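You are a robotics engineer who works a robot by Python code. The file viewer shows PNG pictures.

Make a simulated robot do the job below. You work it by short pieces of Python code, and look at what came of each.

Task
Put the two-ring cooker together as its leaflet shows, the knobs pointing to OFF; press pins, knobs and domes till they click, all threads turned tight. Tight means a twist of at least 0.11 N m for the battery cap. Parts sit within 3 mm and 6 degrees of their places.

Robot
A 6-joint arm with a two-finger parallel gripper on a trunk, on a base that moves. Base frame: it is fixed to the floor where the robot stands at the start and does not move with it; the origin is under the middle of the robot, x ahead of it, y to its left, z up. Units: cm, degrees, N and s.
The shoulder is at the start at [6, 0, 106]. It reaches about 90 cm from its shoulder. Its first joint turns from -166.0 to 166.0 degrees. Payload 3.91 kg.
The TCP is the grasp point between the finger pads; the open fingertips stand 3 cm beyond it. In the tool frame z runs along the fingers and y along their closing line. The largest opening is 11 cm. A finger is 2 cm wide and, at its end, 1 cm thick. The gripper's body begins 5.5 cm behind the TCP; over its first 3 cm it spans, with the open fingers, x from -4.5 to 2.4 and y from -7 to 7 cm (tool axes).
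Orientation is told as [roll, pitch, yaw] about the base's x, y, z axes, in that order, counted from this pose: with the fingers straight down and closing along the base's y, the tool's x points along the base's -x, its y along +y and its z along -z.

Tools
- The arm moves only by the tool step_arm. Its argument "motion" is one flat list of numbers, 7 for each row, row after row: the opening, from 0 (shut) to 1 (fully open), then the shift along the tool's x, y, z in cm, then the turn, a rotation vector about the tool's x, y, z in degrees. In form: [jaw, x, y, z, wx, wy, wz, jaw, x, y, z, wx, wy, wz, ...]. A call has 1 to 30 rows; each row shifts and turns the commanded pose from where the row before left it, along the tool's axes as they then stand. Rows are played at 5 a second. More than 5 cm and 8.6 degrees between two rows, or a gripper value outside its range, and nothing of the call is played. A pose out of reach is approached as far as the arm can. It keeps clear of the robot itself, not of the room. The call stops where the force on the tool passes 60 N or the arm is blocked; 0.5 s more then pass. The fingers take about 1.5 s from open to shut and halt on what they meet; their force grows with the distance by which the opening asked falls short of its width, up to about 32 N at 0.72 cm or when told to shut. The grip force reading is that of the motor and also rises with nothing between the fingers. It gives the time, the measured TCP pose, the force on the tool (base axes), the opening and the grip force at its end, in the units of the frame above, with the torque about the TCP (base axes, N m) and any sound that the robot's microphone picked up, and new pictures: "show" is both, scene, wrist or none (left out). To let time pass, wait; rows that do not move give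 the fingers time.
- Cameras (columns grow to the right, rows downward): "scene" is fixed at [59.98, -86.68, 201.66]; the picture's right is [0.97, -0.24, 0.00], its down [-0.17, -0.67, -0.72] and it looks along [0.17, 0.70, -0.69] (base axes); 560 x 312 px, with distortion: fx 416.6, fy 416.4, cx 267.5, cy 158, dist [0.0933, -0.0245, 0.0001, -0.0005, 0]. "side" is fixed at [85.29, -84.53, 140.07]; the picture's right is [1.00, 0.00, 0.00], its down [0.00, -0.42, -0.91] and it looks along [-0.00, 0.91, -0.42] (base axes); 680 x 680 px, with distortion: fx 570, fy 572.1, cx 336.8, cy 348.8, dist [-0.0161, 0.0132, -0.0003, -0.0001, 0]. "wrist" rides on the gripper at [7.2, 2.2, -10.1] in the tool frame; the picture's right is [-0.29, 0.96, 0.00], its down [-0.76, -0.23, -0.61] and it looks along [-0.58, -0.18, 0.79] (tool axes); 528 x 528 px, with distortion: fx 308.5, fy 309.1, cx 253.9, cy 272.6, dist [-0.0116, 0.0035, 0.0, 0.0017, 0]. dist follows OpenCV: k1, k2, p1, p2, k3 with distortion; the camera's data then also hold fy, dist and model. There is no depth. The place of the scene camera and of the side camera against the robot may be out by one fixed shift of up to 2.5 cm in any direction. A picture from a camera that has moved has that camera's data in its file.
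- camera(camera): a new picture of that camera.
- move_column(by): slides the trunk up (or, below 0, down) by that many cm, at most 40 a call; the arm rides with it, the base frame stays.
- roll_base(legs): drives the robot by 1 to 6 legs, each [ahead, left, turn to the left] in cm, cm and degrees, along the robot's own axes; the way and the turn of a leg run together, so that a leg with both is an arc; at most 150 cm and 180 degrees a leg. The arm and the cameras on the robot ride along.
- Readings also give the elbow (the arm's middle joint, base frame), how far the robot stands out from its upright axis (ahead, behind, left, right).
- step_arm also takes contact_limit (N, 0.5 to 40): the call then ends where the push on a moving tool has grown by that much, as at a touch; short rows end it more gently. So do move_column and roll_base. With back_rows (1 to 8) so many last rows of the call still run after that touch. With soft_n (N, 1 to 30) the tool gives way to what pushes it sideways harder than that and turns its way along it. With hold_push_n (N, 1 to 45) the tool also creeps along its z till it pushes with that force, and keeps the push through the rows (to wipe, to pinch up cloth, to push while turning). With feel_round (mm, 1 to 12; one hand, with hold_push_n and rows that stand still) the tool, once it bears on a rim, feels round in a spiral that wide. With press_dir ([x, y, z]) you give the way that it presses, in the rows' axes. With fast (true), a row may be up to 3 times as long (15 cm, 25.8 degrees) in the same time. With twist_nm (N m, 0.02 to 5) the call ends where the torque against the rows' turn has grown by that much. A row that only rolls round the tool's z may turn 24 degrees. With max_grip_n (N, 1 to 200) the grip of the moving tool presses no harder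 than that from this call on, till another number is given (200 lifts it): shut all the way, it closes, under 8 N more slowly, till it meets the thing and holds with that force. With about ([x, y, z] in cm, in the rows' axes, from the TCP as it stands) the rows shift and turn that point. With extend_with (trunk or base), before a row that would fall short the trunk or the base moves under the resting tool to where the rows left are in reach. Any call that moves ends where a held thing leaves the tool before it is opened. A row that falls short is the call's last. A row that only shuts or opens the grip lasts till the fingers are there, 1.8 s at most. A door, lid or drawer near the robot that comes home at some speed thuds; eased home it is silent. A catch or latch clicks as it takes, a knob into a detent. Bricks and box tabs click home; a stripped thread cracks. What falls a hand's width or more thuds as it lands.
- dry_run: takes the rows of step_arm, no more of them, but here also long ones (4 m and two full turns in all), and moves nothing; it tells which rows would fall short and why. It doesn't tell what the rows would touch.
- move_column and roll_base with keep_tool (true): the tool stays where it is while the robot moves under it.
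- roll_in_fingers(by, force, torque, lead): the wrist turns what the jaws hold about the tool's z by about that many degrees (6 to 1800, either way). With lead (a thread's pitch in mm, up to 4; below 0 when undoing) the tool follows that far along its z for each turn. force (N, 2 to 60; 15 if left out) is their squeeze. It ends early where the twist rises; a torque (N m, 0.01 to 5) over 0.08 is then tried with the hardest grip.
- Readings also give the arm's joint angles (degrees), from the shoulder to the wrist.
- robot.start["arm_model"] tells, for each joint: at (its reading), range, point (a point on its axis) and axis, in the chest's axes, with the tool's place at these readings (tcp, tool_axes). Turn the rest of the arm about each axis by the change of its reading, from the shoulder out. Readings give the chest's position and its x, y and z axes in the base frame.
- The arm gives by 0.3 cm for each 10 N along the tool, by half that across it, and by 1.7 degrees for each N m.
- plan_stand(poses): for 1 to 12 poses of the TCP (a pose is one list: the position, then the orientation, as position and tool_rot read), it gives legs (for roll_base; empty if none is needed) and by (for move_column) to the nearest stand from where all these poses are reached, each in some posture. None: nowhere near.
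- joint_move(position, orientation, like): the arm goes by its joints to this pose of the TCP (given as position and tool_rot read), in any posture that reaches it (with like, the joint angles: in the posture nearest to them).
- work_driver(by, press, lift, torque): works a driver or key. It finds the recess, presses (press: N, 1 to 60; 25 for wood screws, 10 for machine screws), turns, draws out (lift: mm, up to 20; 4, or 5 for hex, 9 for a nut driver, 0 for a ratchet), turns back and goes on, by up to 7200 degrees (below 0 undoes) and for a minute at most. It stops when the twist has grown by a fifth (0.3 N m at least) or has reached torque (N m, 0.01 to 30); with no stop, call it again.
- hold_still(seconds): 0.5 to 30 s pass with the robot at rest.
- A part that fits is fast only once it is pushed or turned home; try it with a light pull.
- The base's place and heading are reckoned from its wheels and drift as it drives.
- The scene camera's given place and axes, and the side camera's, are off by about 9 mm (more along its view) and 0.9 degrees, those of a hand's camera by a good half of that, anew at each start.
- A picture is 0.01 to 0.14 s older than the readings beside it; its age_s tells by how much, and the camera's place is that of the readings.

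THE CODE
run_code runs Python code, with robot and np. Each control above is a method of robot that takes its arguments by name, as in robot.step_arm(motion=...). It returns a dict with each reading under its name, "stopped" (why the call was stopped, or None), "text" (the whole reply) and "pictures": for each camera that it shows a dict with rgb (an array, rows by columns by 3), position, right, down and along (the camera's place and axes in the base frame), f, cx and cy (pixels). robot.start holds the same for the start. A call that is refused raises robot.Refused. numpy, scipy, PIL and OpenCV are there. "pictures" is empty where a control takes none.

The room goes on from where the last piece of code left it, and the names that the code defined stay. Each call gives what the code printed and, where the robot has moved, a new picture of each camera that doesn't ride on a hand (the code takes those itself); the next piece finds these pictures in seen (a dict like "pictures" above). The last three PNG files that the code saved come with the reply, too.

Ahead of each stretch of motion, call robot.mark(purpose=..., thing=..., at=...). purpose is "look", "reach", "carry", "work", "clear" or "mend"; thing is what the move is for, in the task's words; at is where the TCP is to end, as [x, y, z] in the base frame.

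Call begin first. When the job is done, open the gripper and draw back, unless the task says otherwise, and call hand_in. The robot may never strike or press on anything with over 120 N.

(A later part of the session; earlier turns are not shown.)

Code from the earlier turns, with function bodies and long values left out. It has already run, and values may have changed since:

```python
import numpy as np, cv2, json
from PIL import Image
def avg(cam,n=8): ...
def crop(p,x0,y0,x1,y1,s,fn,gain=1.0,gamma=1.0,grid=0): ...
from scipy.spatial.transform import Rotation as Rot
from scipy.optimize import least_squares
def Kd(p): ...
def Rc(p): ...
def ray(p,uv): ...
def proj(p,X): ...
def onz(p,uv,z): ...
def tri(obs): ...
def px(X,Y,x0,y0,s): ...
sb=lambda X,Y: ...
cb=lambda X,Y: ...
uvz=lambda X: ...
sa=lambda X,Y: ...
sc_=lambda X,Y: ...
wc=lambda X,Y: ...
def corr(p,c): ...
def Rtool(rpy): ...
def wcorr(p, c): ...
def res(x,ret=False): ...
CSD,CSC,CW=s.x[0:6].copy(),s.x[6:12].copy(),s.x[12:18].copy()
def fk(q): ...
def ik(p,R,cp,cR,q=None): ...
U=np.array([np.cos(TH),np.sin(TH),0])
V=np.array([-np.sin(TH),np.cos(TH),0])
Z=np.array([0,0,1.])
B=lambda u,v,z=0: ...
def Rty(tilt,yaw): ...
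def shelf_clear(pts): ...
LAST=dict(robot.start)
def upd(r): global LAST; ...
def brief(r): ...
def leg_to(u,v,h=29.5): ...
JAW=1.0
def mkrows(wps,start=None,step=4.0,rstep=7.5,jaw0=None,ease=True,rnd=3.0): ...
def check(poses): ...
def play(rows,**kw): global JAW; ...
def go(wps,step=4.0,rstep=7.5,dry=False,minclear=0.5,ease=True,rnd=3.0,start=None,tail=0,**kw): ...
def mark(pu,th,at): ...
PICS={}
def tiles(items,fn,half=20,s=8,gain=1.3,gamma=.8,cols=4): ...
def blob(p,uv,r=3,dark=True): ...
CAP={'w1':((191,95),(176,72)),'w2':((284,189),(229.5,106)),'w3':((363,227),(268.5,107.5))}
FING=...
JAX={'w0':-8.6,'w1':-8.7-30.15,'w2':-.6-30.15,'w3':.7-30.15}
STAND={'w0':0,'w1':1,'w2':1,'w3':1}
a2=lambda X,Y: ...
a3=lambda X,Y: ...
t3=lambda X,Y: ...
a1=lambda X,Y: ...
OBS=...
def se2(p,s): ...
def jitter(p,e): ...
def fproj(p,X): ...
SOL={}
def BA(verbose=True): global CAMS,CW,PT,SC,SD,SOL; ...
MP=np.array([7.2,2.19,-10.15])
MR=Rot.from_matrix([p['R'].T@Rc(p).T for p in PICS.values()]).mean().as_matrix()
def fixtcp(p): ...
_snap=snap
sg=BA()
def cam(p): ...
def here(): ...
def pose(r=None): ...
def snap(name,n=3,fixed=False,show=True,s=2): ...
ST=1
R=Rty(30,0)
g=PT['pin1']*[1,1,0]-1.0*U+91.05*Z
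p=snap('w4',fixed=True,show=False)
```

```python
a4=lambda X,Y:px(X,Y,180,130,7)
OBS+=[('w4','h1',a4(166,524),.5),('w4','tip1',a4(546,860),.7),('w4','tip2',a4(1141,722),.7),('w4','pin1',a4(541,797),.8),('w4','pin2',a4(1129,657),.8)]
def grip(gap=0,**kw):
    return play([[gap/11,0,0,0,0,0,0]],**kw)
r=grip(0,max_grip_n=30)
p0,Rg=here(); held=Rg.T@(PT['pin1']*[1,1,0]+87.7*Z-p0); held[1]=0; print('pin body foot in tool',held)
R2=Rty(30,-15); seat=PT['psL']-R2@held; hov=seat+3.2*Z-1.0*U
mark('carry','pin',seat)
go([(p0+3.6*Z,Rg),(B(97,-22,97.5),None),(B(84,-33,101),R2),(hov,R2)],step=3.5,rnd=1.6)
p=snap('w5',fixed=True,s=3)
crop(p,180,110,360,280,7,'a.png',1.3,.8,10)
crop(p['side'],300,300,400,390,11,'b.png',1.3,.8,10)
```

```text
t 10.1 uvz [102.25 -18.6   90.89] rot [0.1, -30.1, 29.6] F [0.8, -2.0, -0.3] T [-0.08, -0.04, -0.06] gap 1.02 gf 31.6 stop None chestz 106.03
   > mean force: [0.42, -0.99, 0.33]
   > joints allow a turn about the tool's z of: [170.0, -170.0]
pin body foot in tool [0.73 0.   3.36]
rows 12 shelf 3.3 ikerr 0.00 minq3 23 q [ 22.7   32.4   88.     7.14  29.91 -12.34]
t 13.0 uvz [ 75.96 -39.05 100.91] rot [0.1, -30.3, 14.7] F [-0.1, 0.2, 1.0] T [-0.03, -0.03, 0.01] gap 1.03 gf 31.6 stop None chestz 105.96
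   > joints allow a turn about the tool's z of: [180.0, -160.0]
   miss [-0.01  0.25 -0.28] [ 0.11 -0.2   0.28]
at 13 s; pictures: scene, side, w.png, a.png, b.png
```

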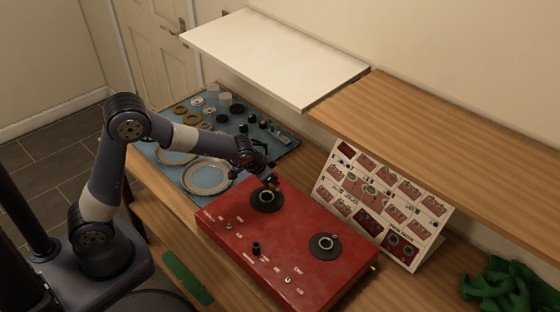

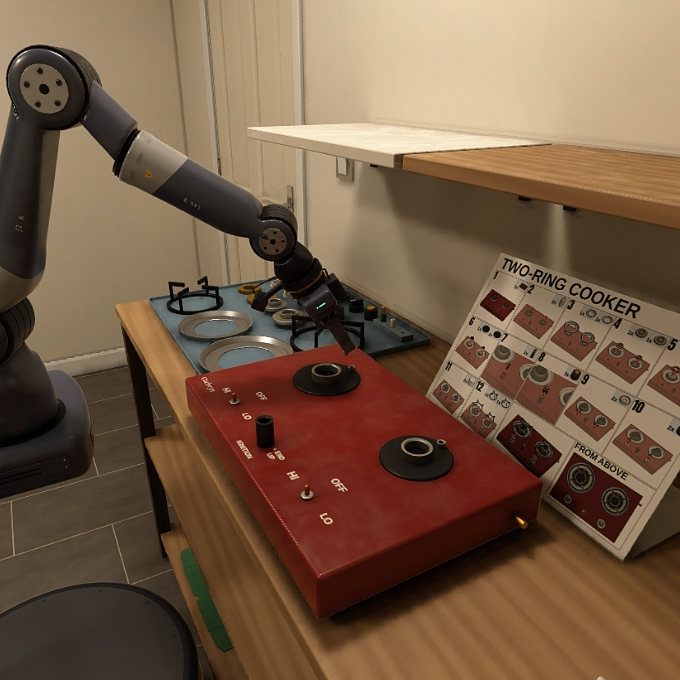

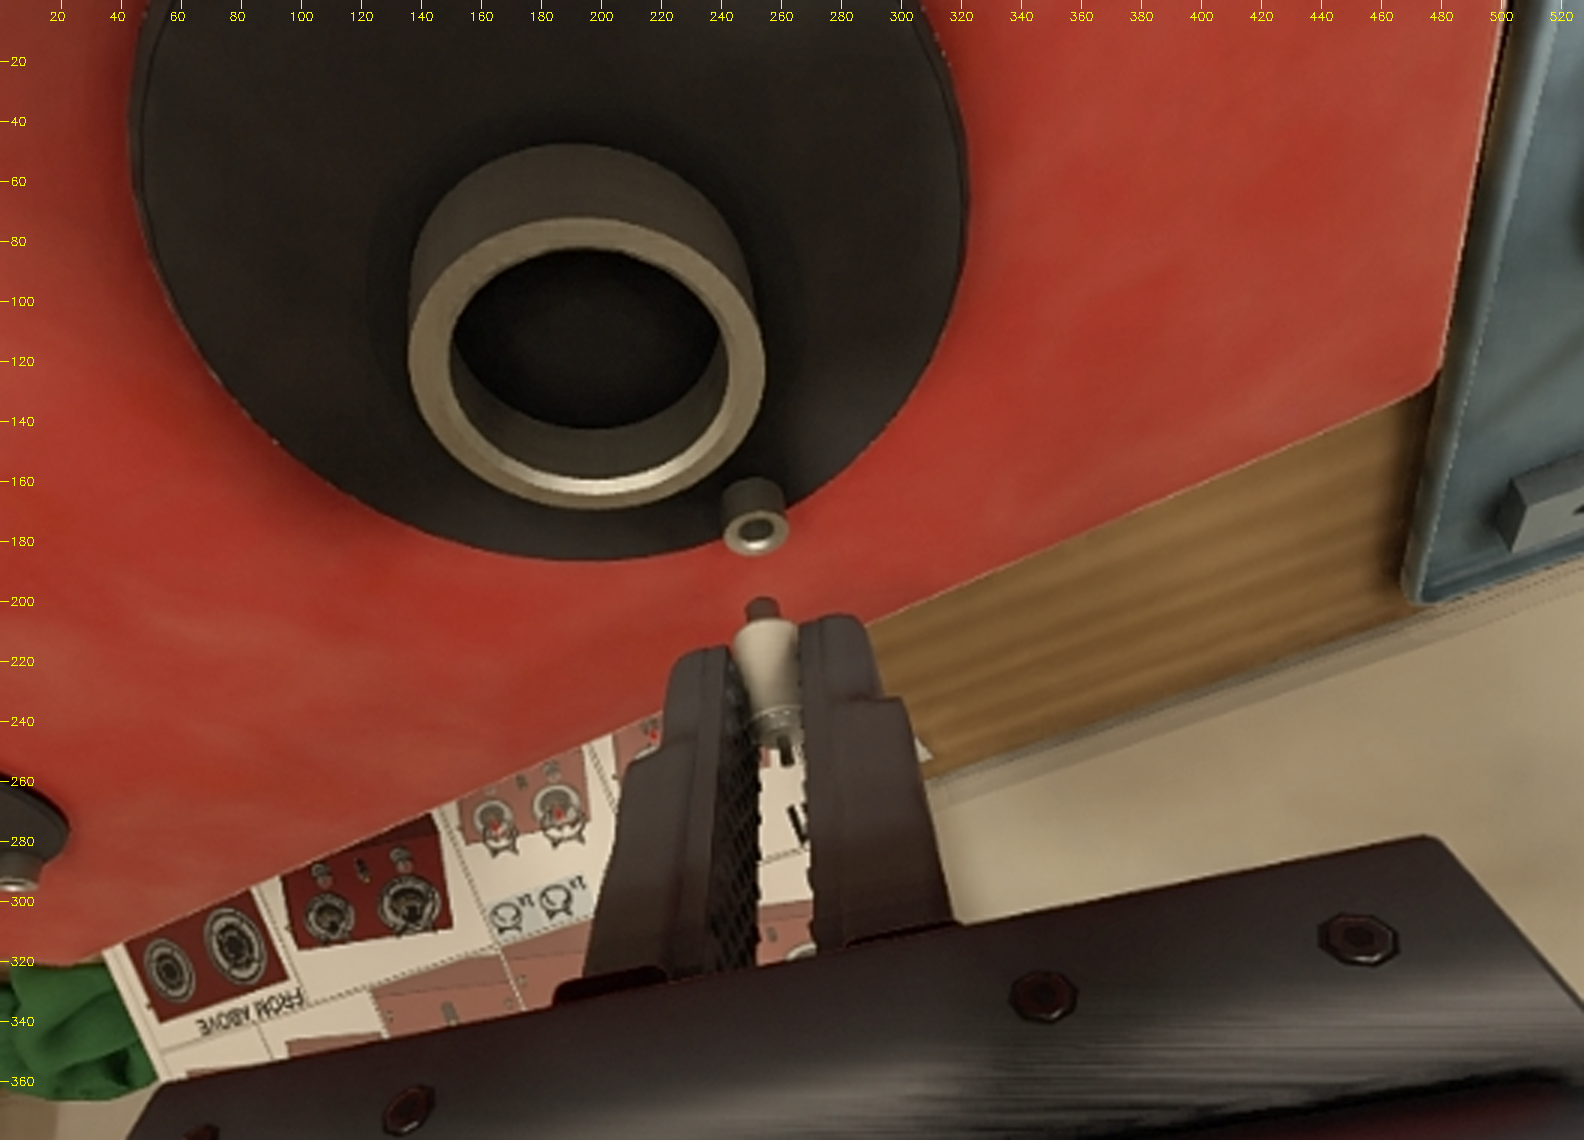

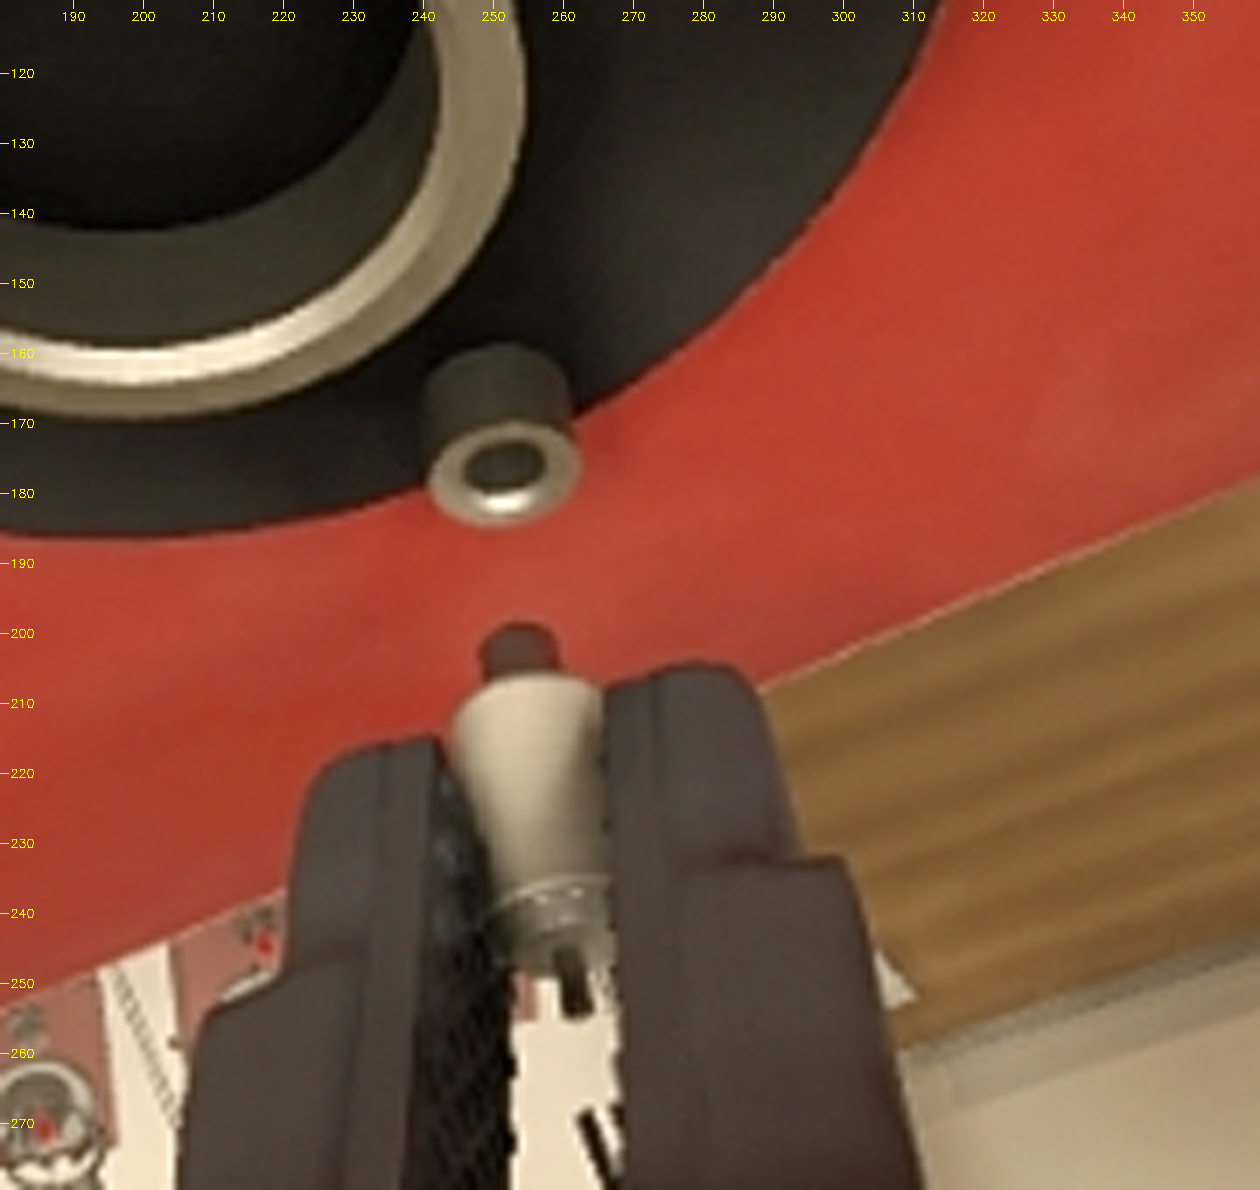

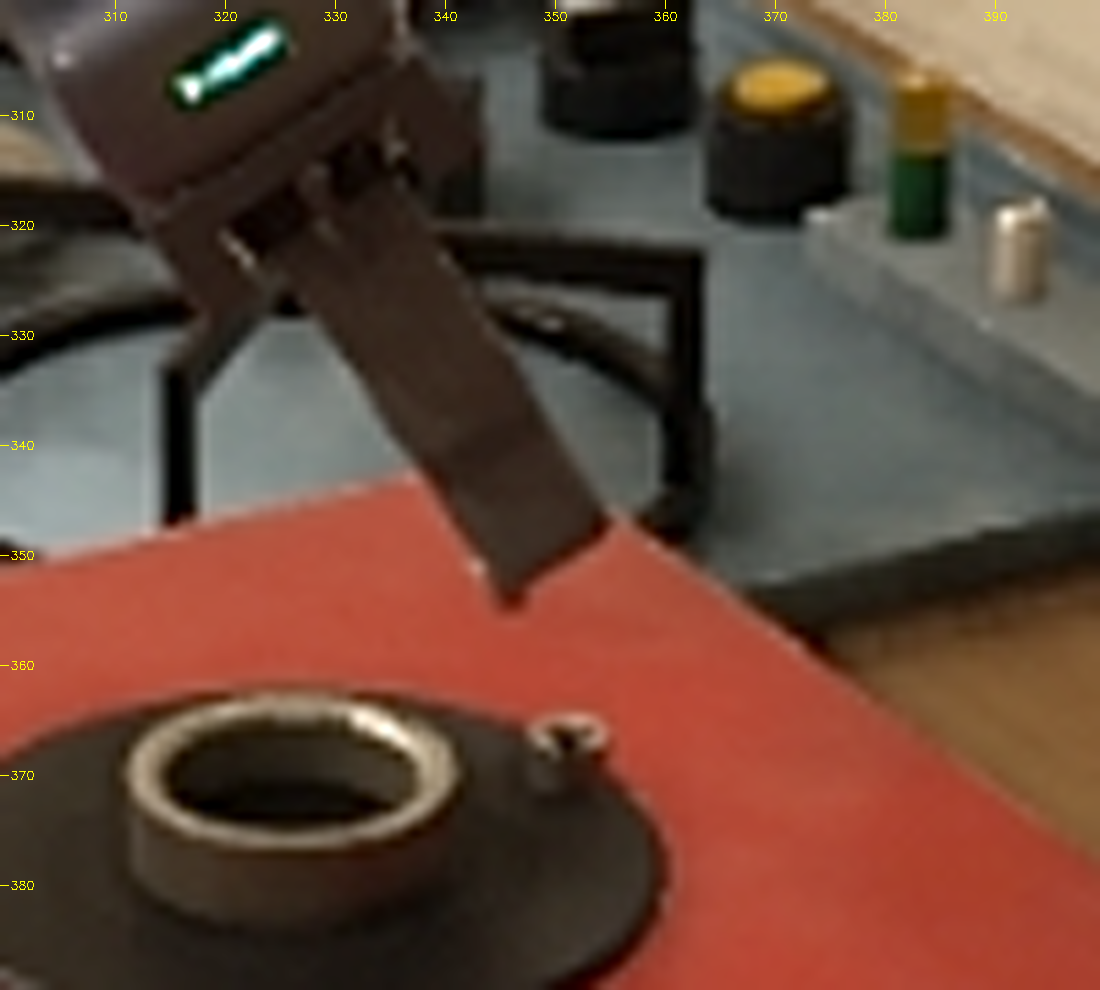

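```python
from scipy.ndimage import map_coordinates, gaussian_filter
def circ(c,r,a=None,n=72):
    a=np.linspace(0,2*np.pi,n,endpoint=False) if a is None else np.radians(a)
    return np.asarray(c)+r*(np.cos(a)[:,None]*U+np.sin(a)[:,None]*V)
def edges(p,c,r,a,srch,pol=0,thr=4,ch=None):
    "edge points near the projected circle; pol +1: brighter outside"
    im=p['rgb'].astype(float); uv=fproj(p,circ(c,r,a)); tg=fproj(p,circ(c,r,a+.5))-uv; nr=np.c_[tg[:,1],-tg[:,0]]; nr/=np.linalg.norm(nr,axis=1)[:,None]
    nr*=np.sign(((fproj(p,circ(c,r*1.01,a))-uv)*nr).sum(1))[:,None]
    t=np.arange(-srch-1,srch+1.01,.25); S=uv[:,None]+t[None,:,None]*nr[:,None]
    chans=[im[...,k] for k in range(3)] if ch is None else [im@np.array(ch)]
    pr=np.stack([map_coordinates(gaussian_filter(c_,.6),[S[...,1],S[...,0]],order=1,mode='nearest') for c_ in chans],-1)
    g=(pr[:,4:]-pr[:,:-4]); tt=t[2:-2]; g=np.linalg.norm(g,axis=2)/np.sqrt(len(chans)) if pol==0 else pol*g.mean(2)
    i=g.argmax(1); ok=(g.max(1)>thr)&(i>0)&(i<len(tt)-1)&(uv>2).all(1)&(uv[:,0]<im.shape[1]-3)&(uv[:,1]<im.shape[0]-3)
    i=np.clip(i,1,len(tt)-2); k=np.arange(len(a)); d=(g[k,i-1]-g[k,i+1])/(2*(g[k,i-1]-2*g[k,i]+g[k,i+1])-1e-9)
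    return (uv+(tt[i]+.25*np.clip(d,-1,1))[:,None]*nr)[ok],nr[ok],a[ok]
def fitc(ps,c,r,free='uvr',a=None,pol=0,srch=(5,3,2),thr=4,ch=None,tag=''):
    "fit a level circle to one or more (corrected) pictures; c in base axes"
    ps=ps if isinstance(ps,list) else [ps]; aa=a if isinstance(a,list) else [a]*len(ps); aa=[np.arange(0,360,3.) if a is None else np.array(a,float) for a in aa]
    x=np.r_[uvz(np.array(c)),r]; m=np.array([k in free for k in 'uvzr'])
    for sr in srch:
        E=[edges(p,B(*x[:3]),x[3],a,sr,pol,thr,ch) for p,a in zip(ps,aa)]
        def f(y):
            z=x.copy();z[m]=y; return np.concatenate([((fproj(p,circ(B(*z[:3]),z[3],e[2]))-e[0])*e[1]).sum(1) for p,e in zip(ps,E)])
        s=least_squares(f,x[m],loss='cauchy',f_scale=.5); x[m]=s.x
    print(f'fit {tag}',x,'n',len(s.fun),'med',round(float(np.median(np.abs(s.fun))),2)); return B(*x[:3]),x[3]
def draw(p,box,s,fn,curves=(),pts=(),gain=1.3,gamma=.8):
    c=crop(p,*box,s,fn,gain,gamma,10 if s>3 else 20)
    for cv in curves:
        for q in (fproj(p,cv)-box[:2]+.5)*s:
            if np.abs(q).max()<1e4: cv2.circle(c,tuple(int(v) for v in q),1,(0,255,0),-1)
    for X in pts:
        q=(fproj(p,X)[0]-box[:2]+.5)*s; cv2.drawMarker(c,tuple(int(v) for v in q),(255,0,255),cv2.MARKER_CROSS,12,1)
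    Image.fromarray(c).save(fn); return c
c5=cam(PICS['w5']); a5=lambda X,Y:px(X,Y,180,110,7)
cs,rs=fitc(c5,onz(c5,a5(503,473),94.51),.6,tag='psL',srch=(2,1.5))
ct,rt=fitc(c5,onz(c5,t3(588,366),95.28),2.45,tag='tubeL',srch=(4,2))
OBS+=[('w5','psL',fproj(c5,cs)[0],.4),('w5','sockL',fproj(c5,ct)[0],.4),('w5','BL',t3(1434,378),2.)]
FING['w5']=[((1,-1),a5(436,735)),((1,1),a5(603,686))]
for k,(a,b) in {'w4':((371,253),(271,115)),'w5':((273,241),(250,157))}.items():
    CAP[k]=(blob(PICS[k]['side'],a,3),blob(PICS[k]['scene'],b,2))
tiles([(PICS[k][c],CAP[k][i],k) for k in('w4','w5') for i,c in enumerate(('side','scene'))],'b.png')
cd,rd=fitc(c5,ct*[1,1,0]+93.55*Z,5.3,tag='disc',srch=(8,4,2),ch=[1,-1,0],pol=1)
draw(c5,(30,0,340,280),4,'a.png',[circ(cs,rs,n=30),circ(ct,rt),circ(cd,rd)],[cs,ct])
```

```text
fit psL [ 78.03 -39.53  94.51   0.62] n 110 med 0.15
fit tubeL [ 72.98 -39.47  95.28   2.45] n 120 med 0.13
fit disc [ 73.13 -39.58  93.55   5.76] n 85 med 0.23
at 13 s; pictures: b.png, a.png
```

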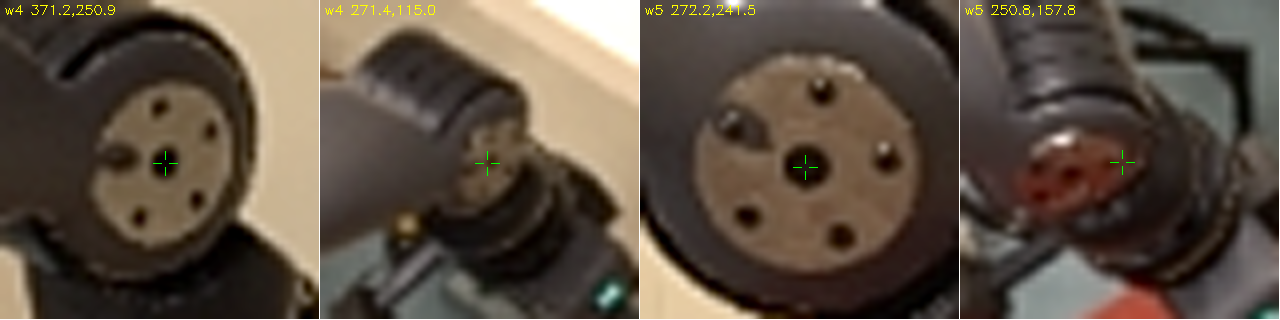

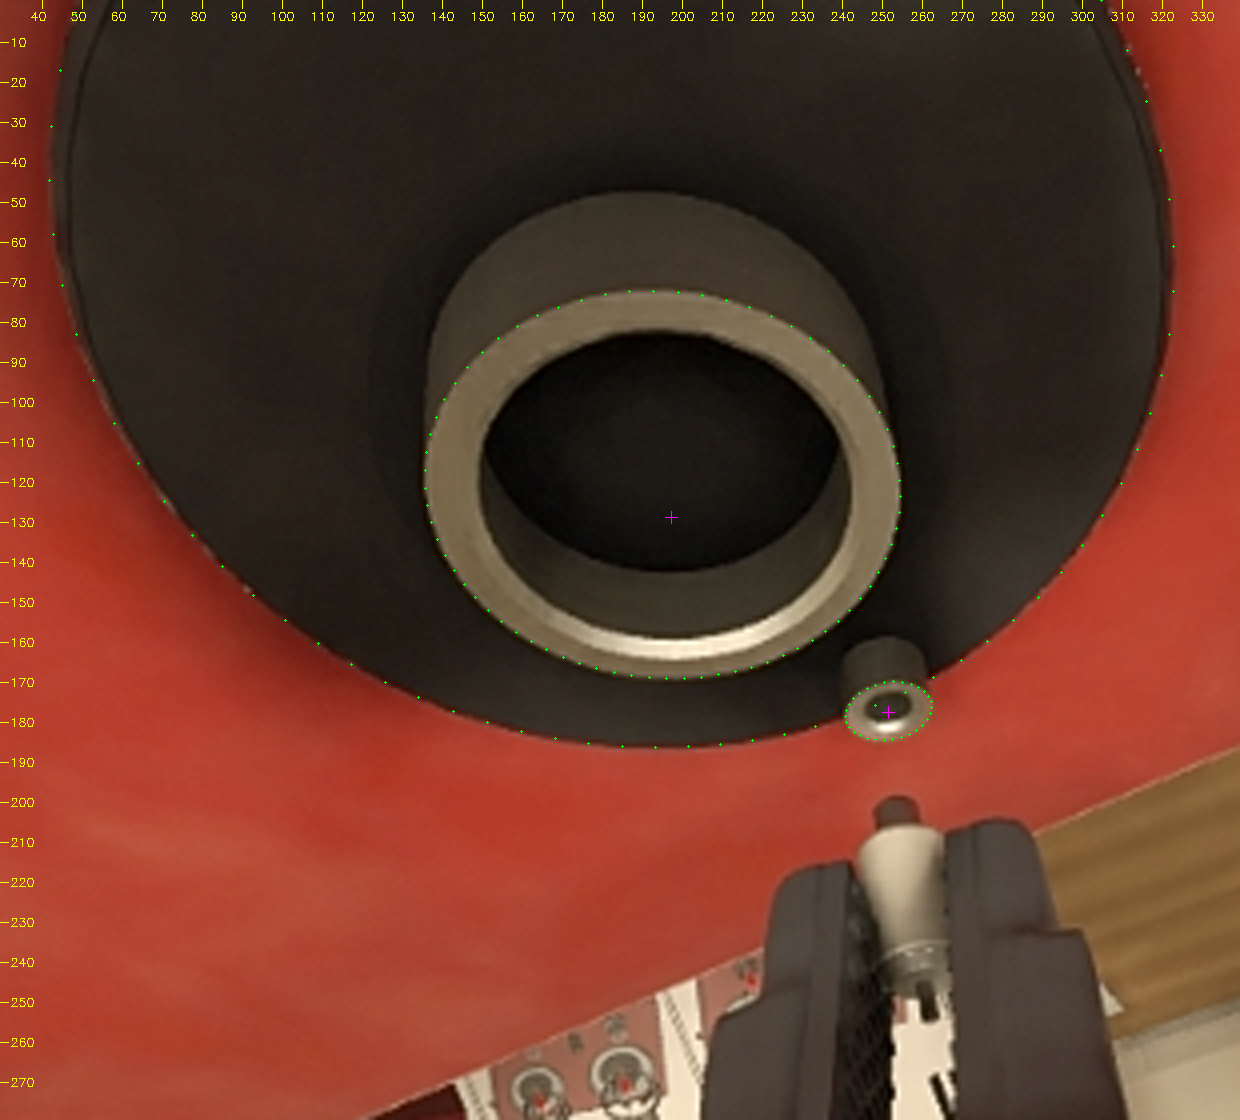

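```python
del CAP['w5']
sg=BA()
c5=cam(PICS['w5']); foot=c5['tcp']+c5['R']@held
print(uvz(foot)); print({k:uvz(PT[k]) for k in('psL','sockL','pin1','tip1','pin2','h1')})
f1,r1=fitc(c5,foot,.55,free='uv',a=np.arange(110,250,5),tag='pin foot',srch=(3,2),pol=-1)
f2,r2=fitc(c5,f1-.8*Z,.27,free='z',a=np.arange(120,240,5),tag='shank',srch=(3,2),pol=1,ch=[1,0,0])
draw(c5,(225,185,295,265),14,'a.png',[circ(f1,.55,n=40),circ(f2,.27,n=20),circ(f1+1.6*Z,.55,n=40)],[foot,f1+2.45*Z])
```

```text
cost 43.72289749147658 328
sd [ 0.58  0.52 -0.74 -0.33 -0.16  0.71] +- [0.36 0.23 0.16 0.09 0.07 0.19]
sc [ 1.32  0.74 -0.7  -0.82  0.08 -0.14] +- [0.37 0.33 0.27 0.1  0.1  0.18]
cw [-0.26 -0.04 -0.74 -1.16  0.06 -0.68] +- [0.04 0.05 0.07 0.13 0.13 0.11]
sh [ 0.85  0.57 -0.65] +- [0.59 0.53 0.5 ]
tile [21.01 41.73  0.52 30.4  30.32] +- [0.23 0.34 0.   0.09 0.09]
g [3.71 0.96 2.99 0.18] +- [0.15 0.01 0.05 0.03]
s0 [-0.22  0.46  0.19] +- [0.14 0.24 0.26]
fingw0 [ 1.31 -0.49 -0.14  0.38  0.13 -0.42 -0.02 -2.95]
fingw2 [-0.46 -0.46 -0.29  1.89 -0.38  0.49]
prior [-0.39 -0.07 -0.13  0.67  0.24 -0.07  0.57  0.38 -0.43 -0.47 -0.23  1.02 -1.17  0.11 -0.21 -0.76 -0.11 -2.11 -2.58  0.14 -1.51 -0.86 -0.26  3.57]
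[ 77.05 -39.23  97.44]
{'psL': array([ 78.01, -39.53,  94.54]), 'sockL': array([ 73.06, -39.54,  95.16]), 'pin1': array([103.41, -18.6 ,  89.55]), 'tip1': array([103.82, -18.67,  89.85]), 'pin2': array([103.42, -14.6 ,  89.54]), 'h1': array([101.88, -20.57,  87.69])}
fit pin foot [ 77.13 -39.27  97.44   0.55] n 28 med 0.14
fit shank [ 77.13 -39.27  96.77   0.27] n 24 med 0.07
at 13 s; pictures: a.png
```

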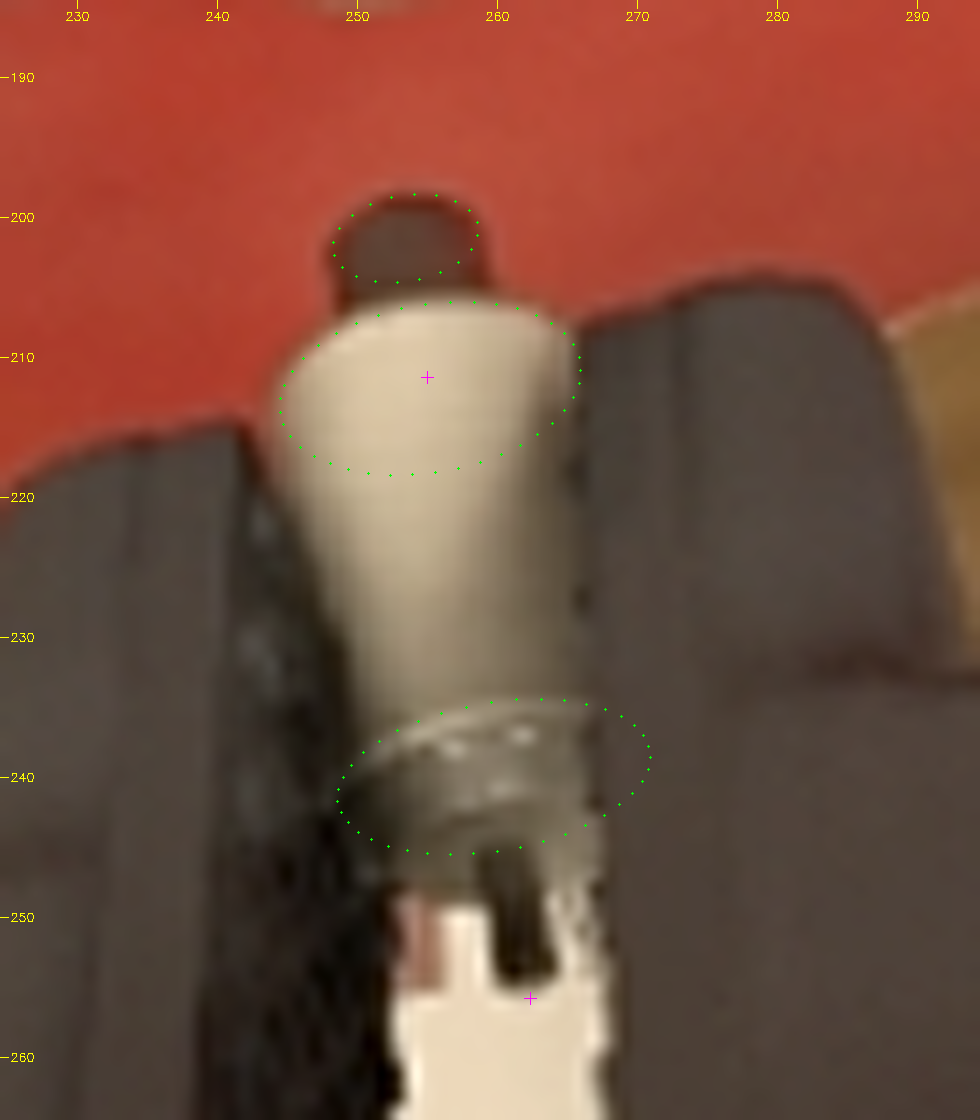

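```python
held=c5['R'].T@(f1-c5['tcp']); print(held)
def rel(d,R=None,**kw):
    p,R_=here(); return go([(p+np.array(d),R if R is not None else R_)],start=(p,R_),**kw)
p,R=here(); tgt=PT['psL']+1.0*Z-R@held
go([(tgt+0.7*Z,R),(tgt,R)],step=1.2,rnd=.6)
c=cam(snap('w6',fixed=True,show=False)); foot=c['tcp']+c['R']@held; print(uvz(foot))
cs,rs=fitc(c,PT['psL'],.62,free='uv',a=np.arange(70,290,5),tag='psL',srch=(2,1.5))
draw(c,(215,160,295,250),12,'a.png',[circ(foot,.55,n=40),circ(foot-.67*Z,.27,n=20),circ(PT['psL'],.62,n=40)],[PT['psL']])
crop(c['side'],320,335,380,385,14,'b.png',1.3,.8,10);
```

```text
[ 0.65 -0.01  3.41]
rows 3 shelf 11.5 ikerr 0.00 minq3 87 q [ 22.37  35.46  87.55   7.85  27.16 -13.05]
t 13.9 uvz [ 76.77 -39.29  99.22] rot [0.1, -30.3, 14.7] F [-0.7, 0.7, 0.2] T [-0.01, 0.03, 0.0] gap 1.03 gf 32.3 stop None chestz 105.96
   > joints allow a turn about the tool's z of: [180.0, -160.0]
   miss [ 0.03 -0.09  0.21] [-0.03  0.08 -0.04]
[ 78.03 -39.62  95.75]
fit psL [ 78.02 -39.68  94.54   0.62] n 43 med 0.13
at 14 s; pictures: scene, side, a.png, b.png
```

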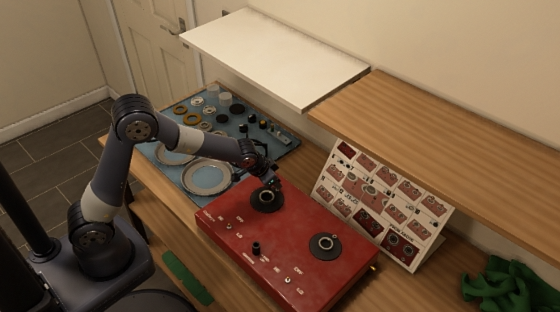

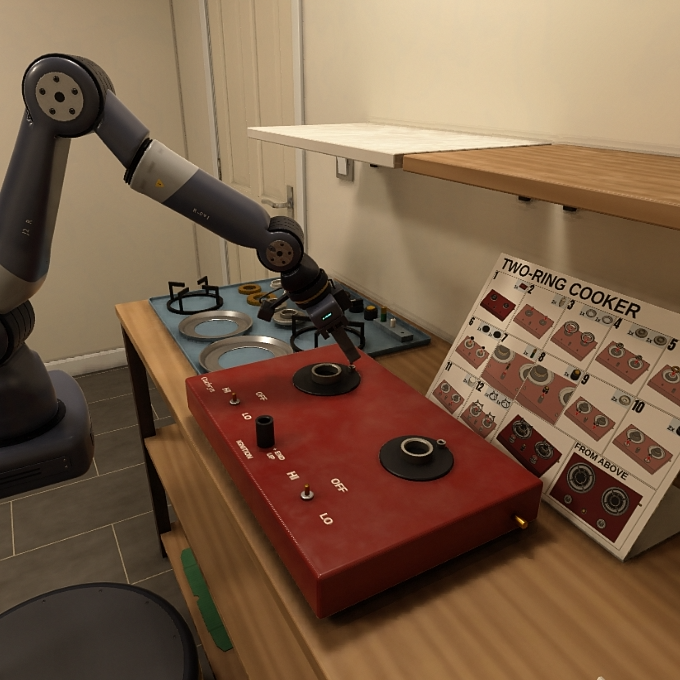

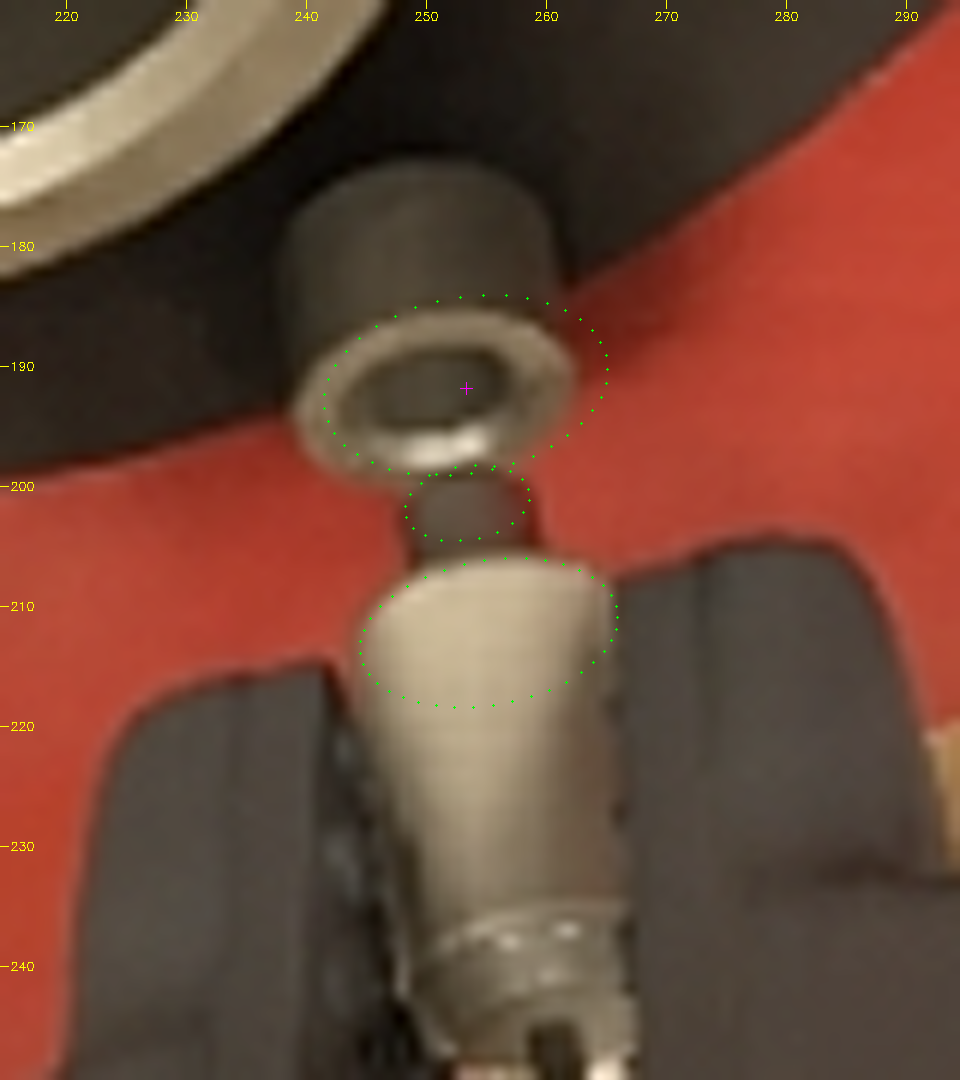

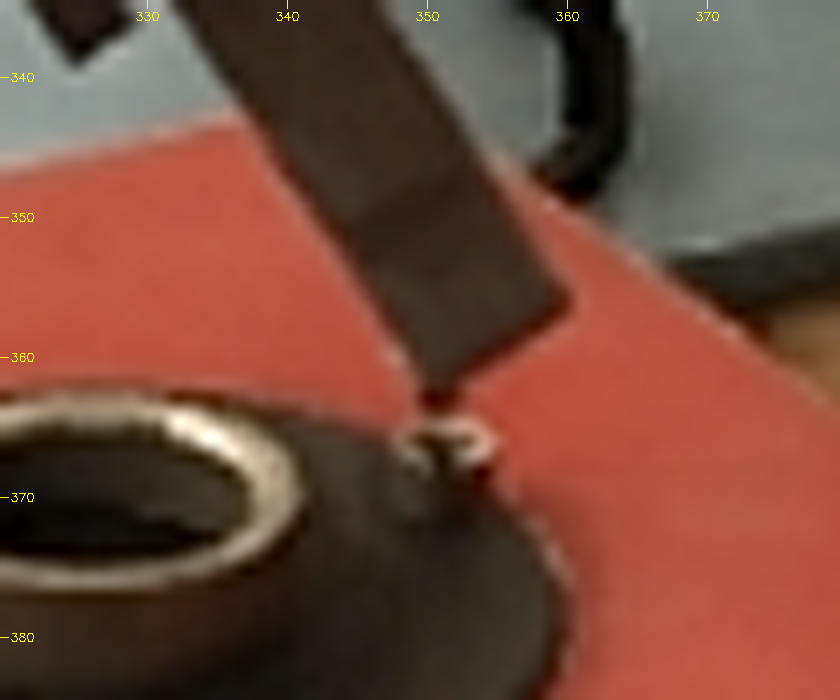

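```python
def shift(segs,jaw=None,R=None,**kw):
    "segs: list of (base-axes shift, number of rows)"
    R=here()[1] if R is None else R; j=JAW if jaw is None else jaw/11; rows=[]
    for d,n in segs: rows+=[[j,*(R.T@np.array(d,float)/n),0,0,0]]*n
    return play(rows,**kw)
def press(n,rows=6,feel=None,**kw):
    R=here()[1]; a=dict(hold_push_n=n,press_dir=[float(v) for v in R.T@-Z],**kw)
    if feel: a['feel_round']=feel
    return play([[JAW,0,0,0,0,0,0]]*rows,**a)
def at(h): p,R=here(); return uvz(p+R@h)
mark('work','pin',PT['psL']-R@held)
shift([(B(.04,-.07,-.3),1),(B(0,0,-1.0),5)],contact_limit=5); print(at(held))
```

```text
t 15.0 uvz [ 76.87 -39.38  98.81] rot [0.1, -30.2, 14.7] F [-1.6, -0.9, -0.5] T [-0.01, 0.01, 0.01] gap 1.03 gf 31.6 stop stopped in row 3: the force on the tool changed by as much as was asked; the commanded pose now lies on the row's line, as far along as the tool got chestz 105.96
   > joints allow a turn about the tool's z of: [180.0, -160.0]
   > stopped in row 3: the force on the tool changed by as much as was asked; the commanded pose now lies on the row's line, as far along as the tool got
[ 78.07 -39.52  95.36]
at 15 s; pictures: scene, side
```

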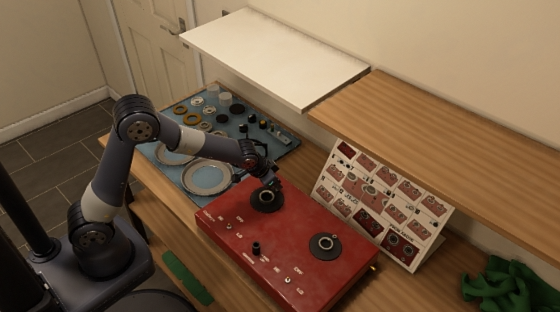

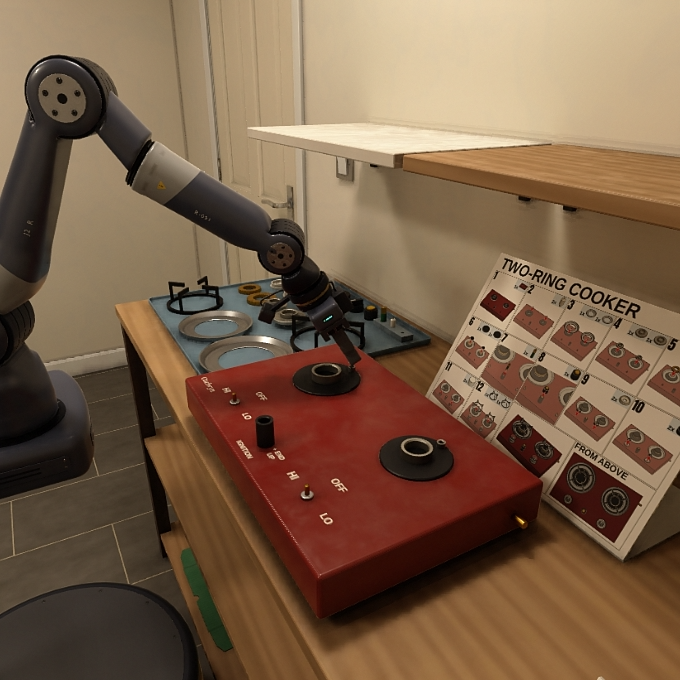

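```python
c=cam(snap('w7',fixed=True,show=False)); foot=c['tcp']+c['R']@held; print(uvz(foot))
cs,rs=fitc(c,PT['psL'],.62,free='uv',a=np.arange(80,280,5),tag='psL',srch=(3,2,1.5),pol=-1)
f1,r1=fitc(c,foot,.55,free='uv',a=np.arange(110,250,5),tag='pin foot',srch=(3,2),pol=-1)
draw(c,(215,160,295,260),11,'a.png',[circ(foot,.55,n=40),circ(foot-.67*Z,.27,n=20),circ(cs,.62,n=40)],[cs])
crop(c['side'],320,335,380,385,14,'b.png',1.3,.8,10);
```

```text
[ 78.07 -39.52  95.36]
fit psL [ 78.06 -39.53  94.54   0.62] n 37 med 0.13
fit pin foot [ 78.09 -39.51  95.36   0.55] n 28 med 0.27
at 15 s; pictures: a.png, b.png
```

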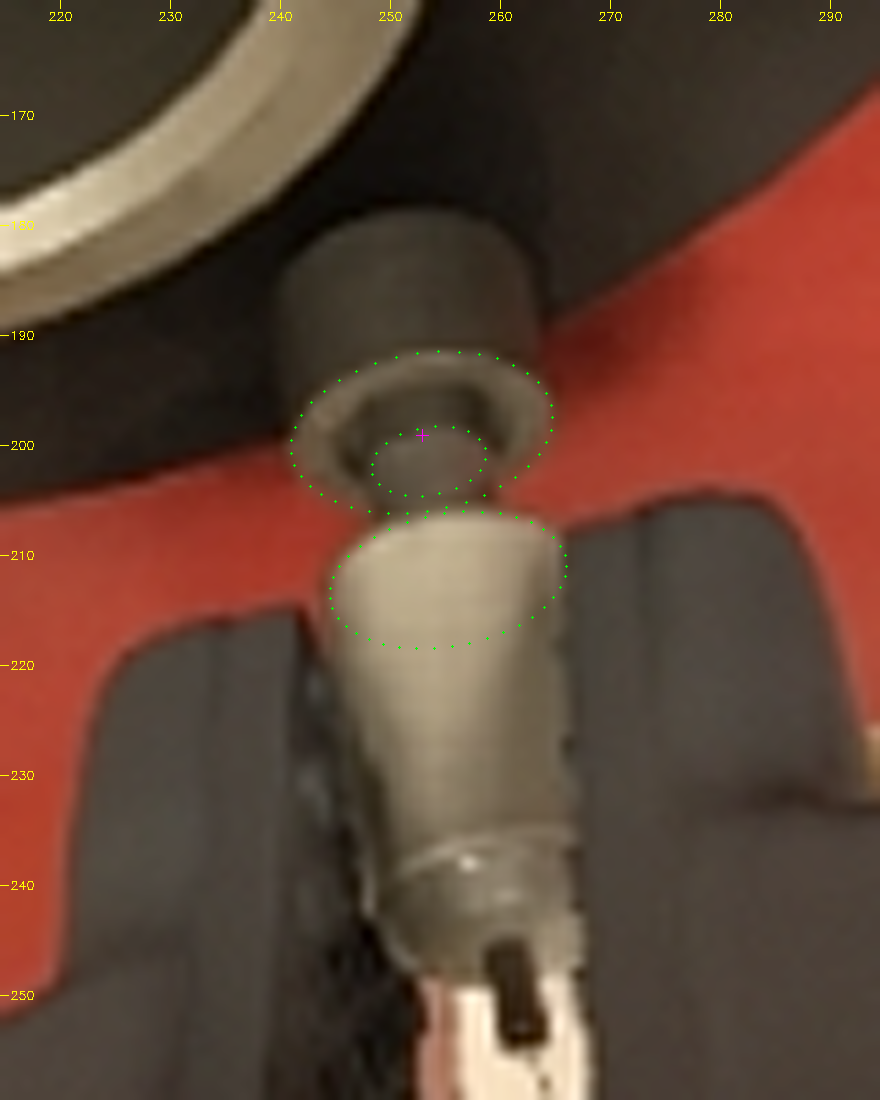

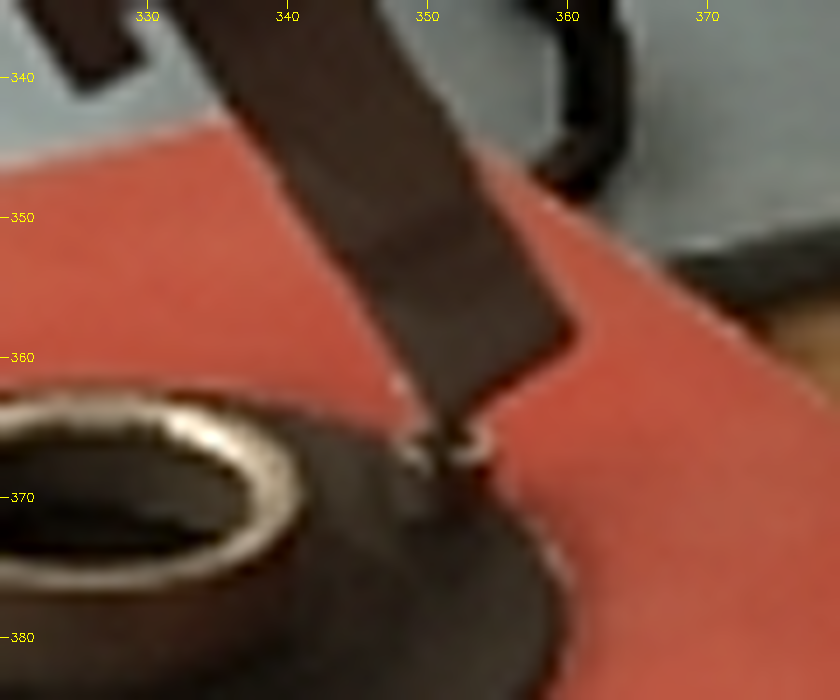

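```python
shift([(B(-.13,.02,0),1)]); print(at(held))
r=press(18,rows=6,feel=3); print(at(held))
c=cam(snap('w8',fixed=True,show=False)); foot=c['tcp']+c['R']@held
draw(c,(215,160,295,260),11,'a.png',[circ(foot,.55,n=40),circ(cs,.62,n=40)],[cs]);
```

```text
t 15.7 uvz [ 76.84 -39.38  98.81] rot [0.2, -30.4, 14.7] F [0.1, 1.1, 1.3] T [0.06, 0.0, 0.03] gap 1.03 gf 31.5 stop None chestz 105.97
   > joints allow a turn about the tool's z of: [180.0, -160.0]
[ 78.03 -39.47  95.2 ]
t 18.8 uvz [ 76.83 -39.23  97.98] rot [0.0, -31.9, 14.3] F [-3.5, 0.5, 2.7] T [0.05, 0.1, 0.02] gap 1.03 gf 32.0 stop stopped in row 6: it sank and bears again, or is held from two sides; the commanded pose is now the measured one chestz 105.93
   > mean force: [0.08, 1.35, 8.15]
   > joints allow a turn about the tool's z of: [180.0, -160.0]
   > the tool went since the first touch: [-0.08, -0.01, -0.53]
   > heard: snap
   > stopped in row 6: it sank and bears again, or is held from two sides; the commanded pose is now the measured one
[ 77.92 -39.63  94.59]
at 19 s; pictures: scene, side, a.png
```

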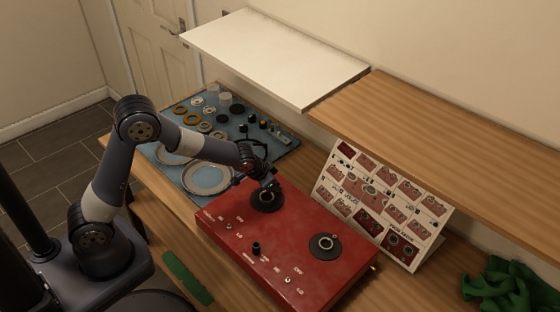

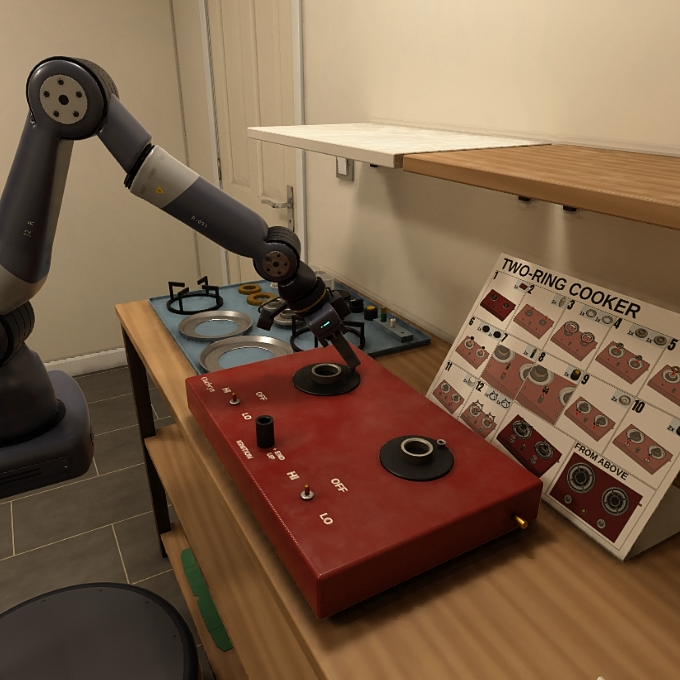

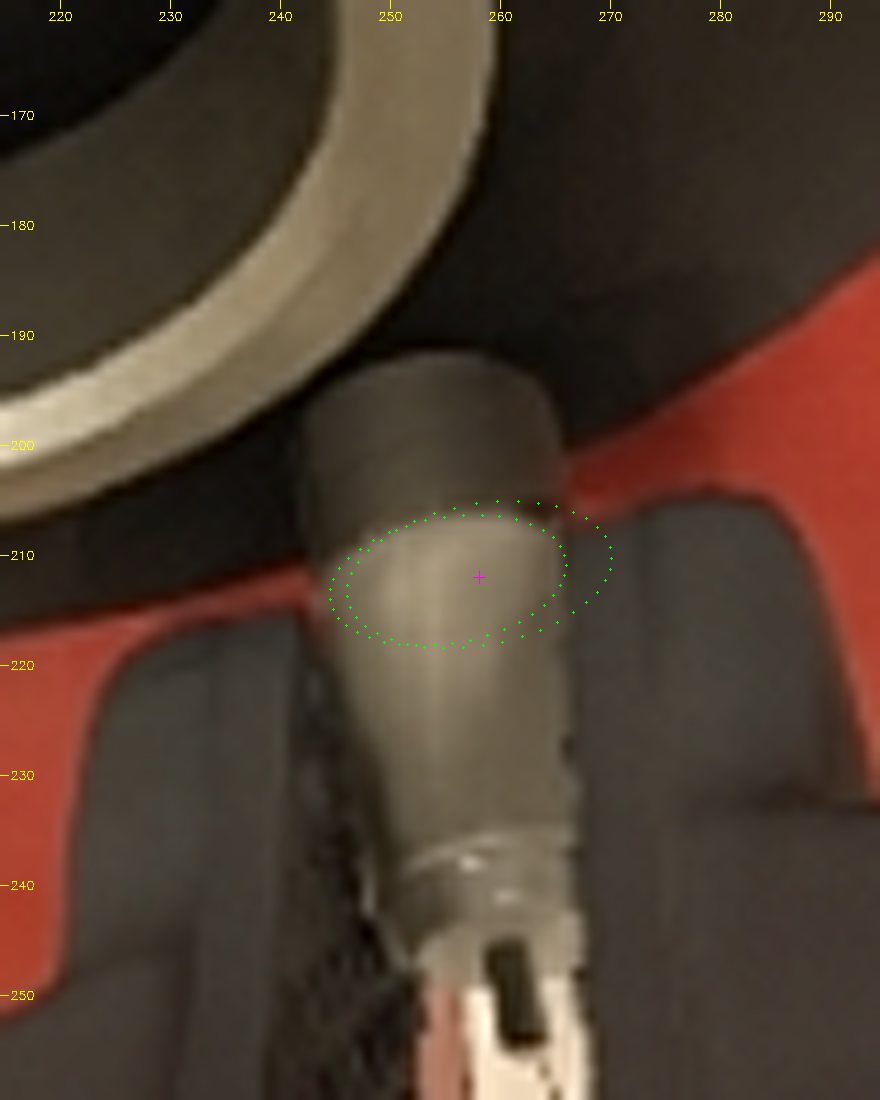

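```python
r=shift([(B(0,0,.2),2),(B(0,0,0),2)]); print(at(held))
```

```text
t 19.7 uvz [ 76.84 -39.24  97.99] rot [-0.1, -31.6, 14.2] F [-2.7, 0.8, -2.2] T [0.0, 0.17, 0.02] gap 1.03 gf 31.7 stop None chestz 105.96
   > mean force: [-2.77, -0.65, -2.23]
   > joints allow a turn about the tool's z of: [180.0, -160.0]
[ 77.99 -39.78  94.65]
at 20 s; pictures: scene, side
```

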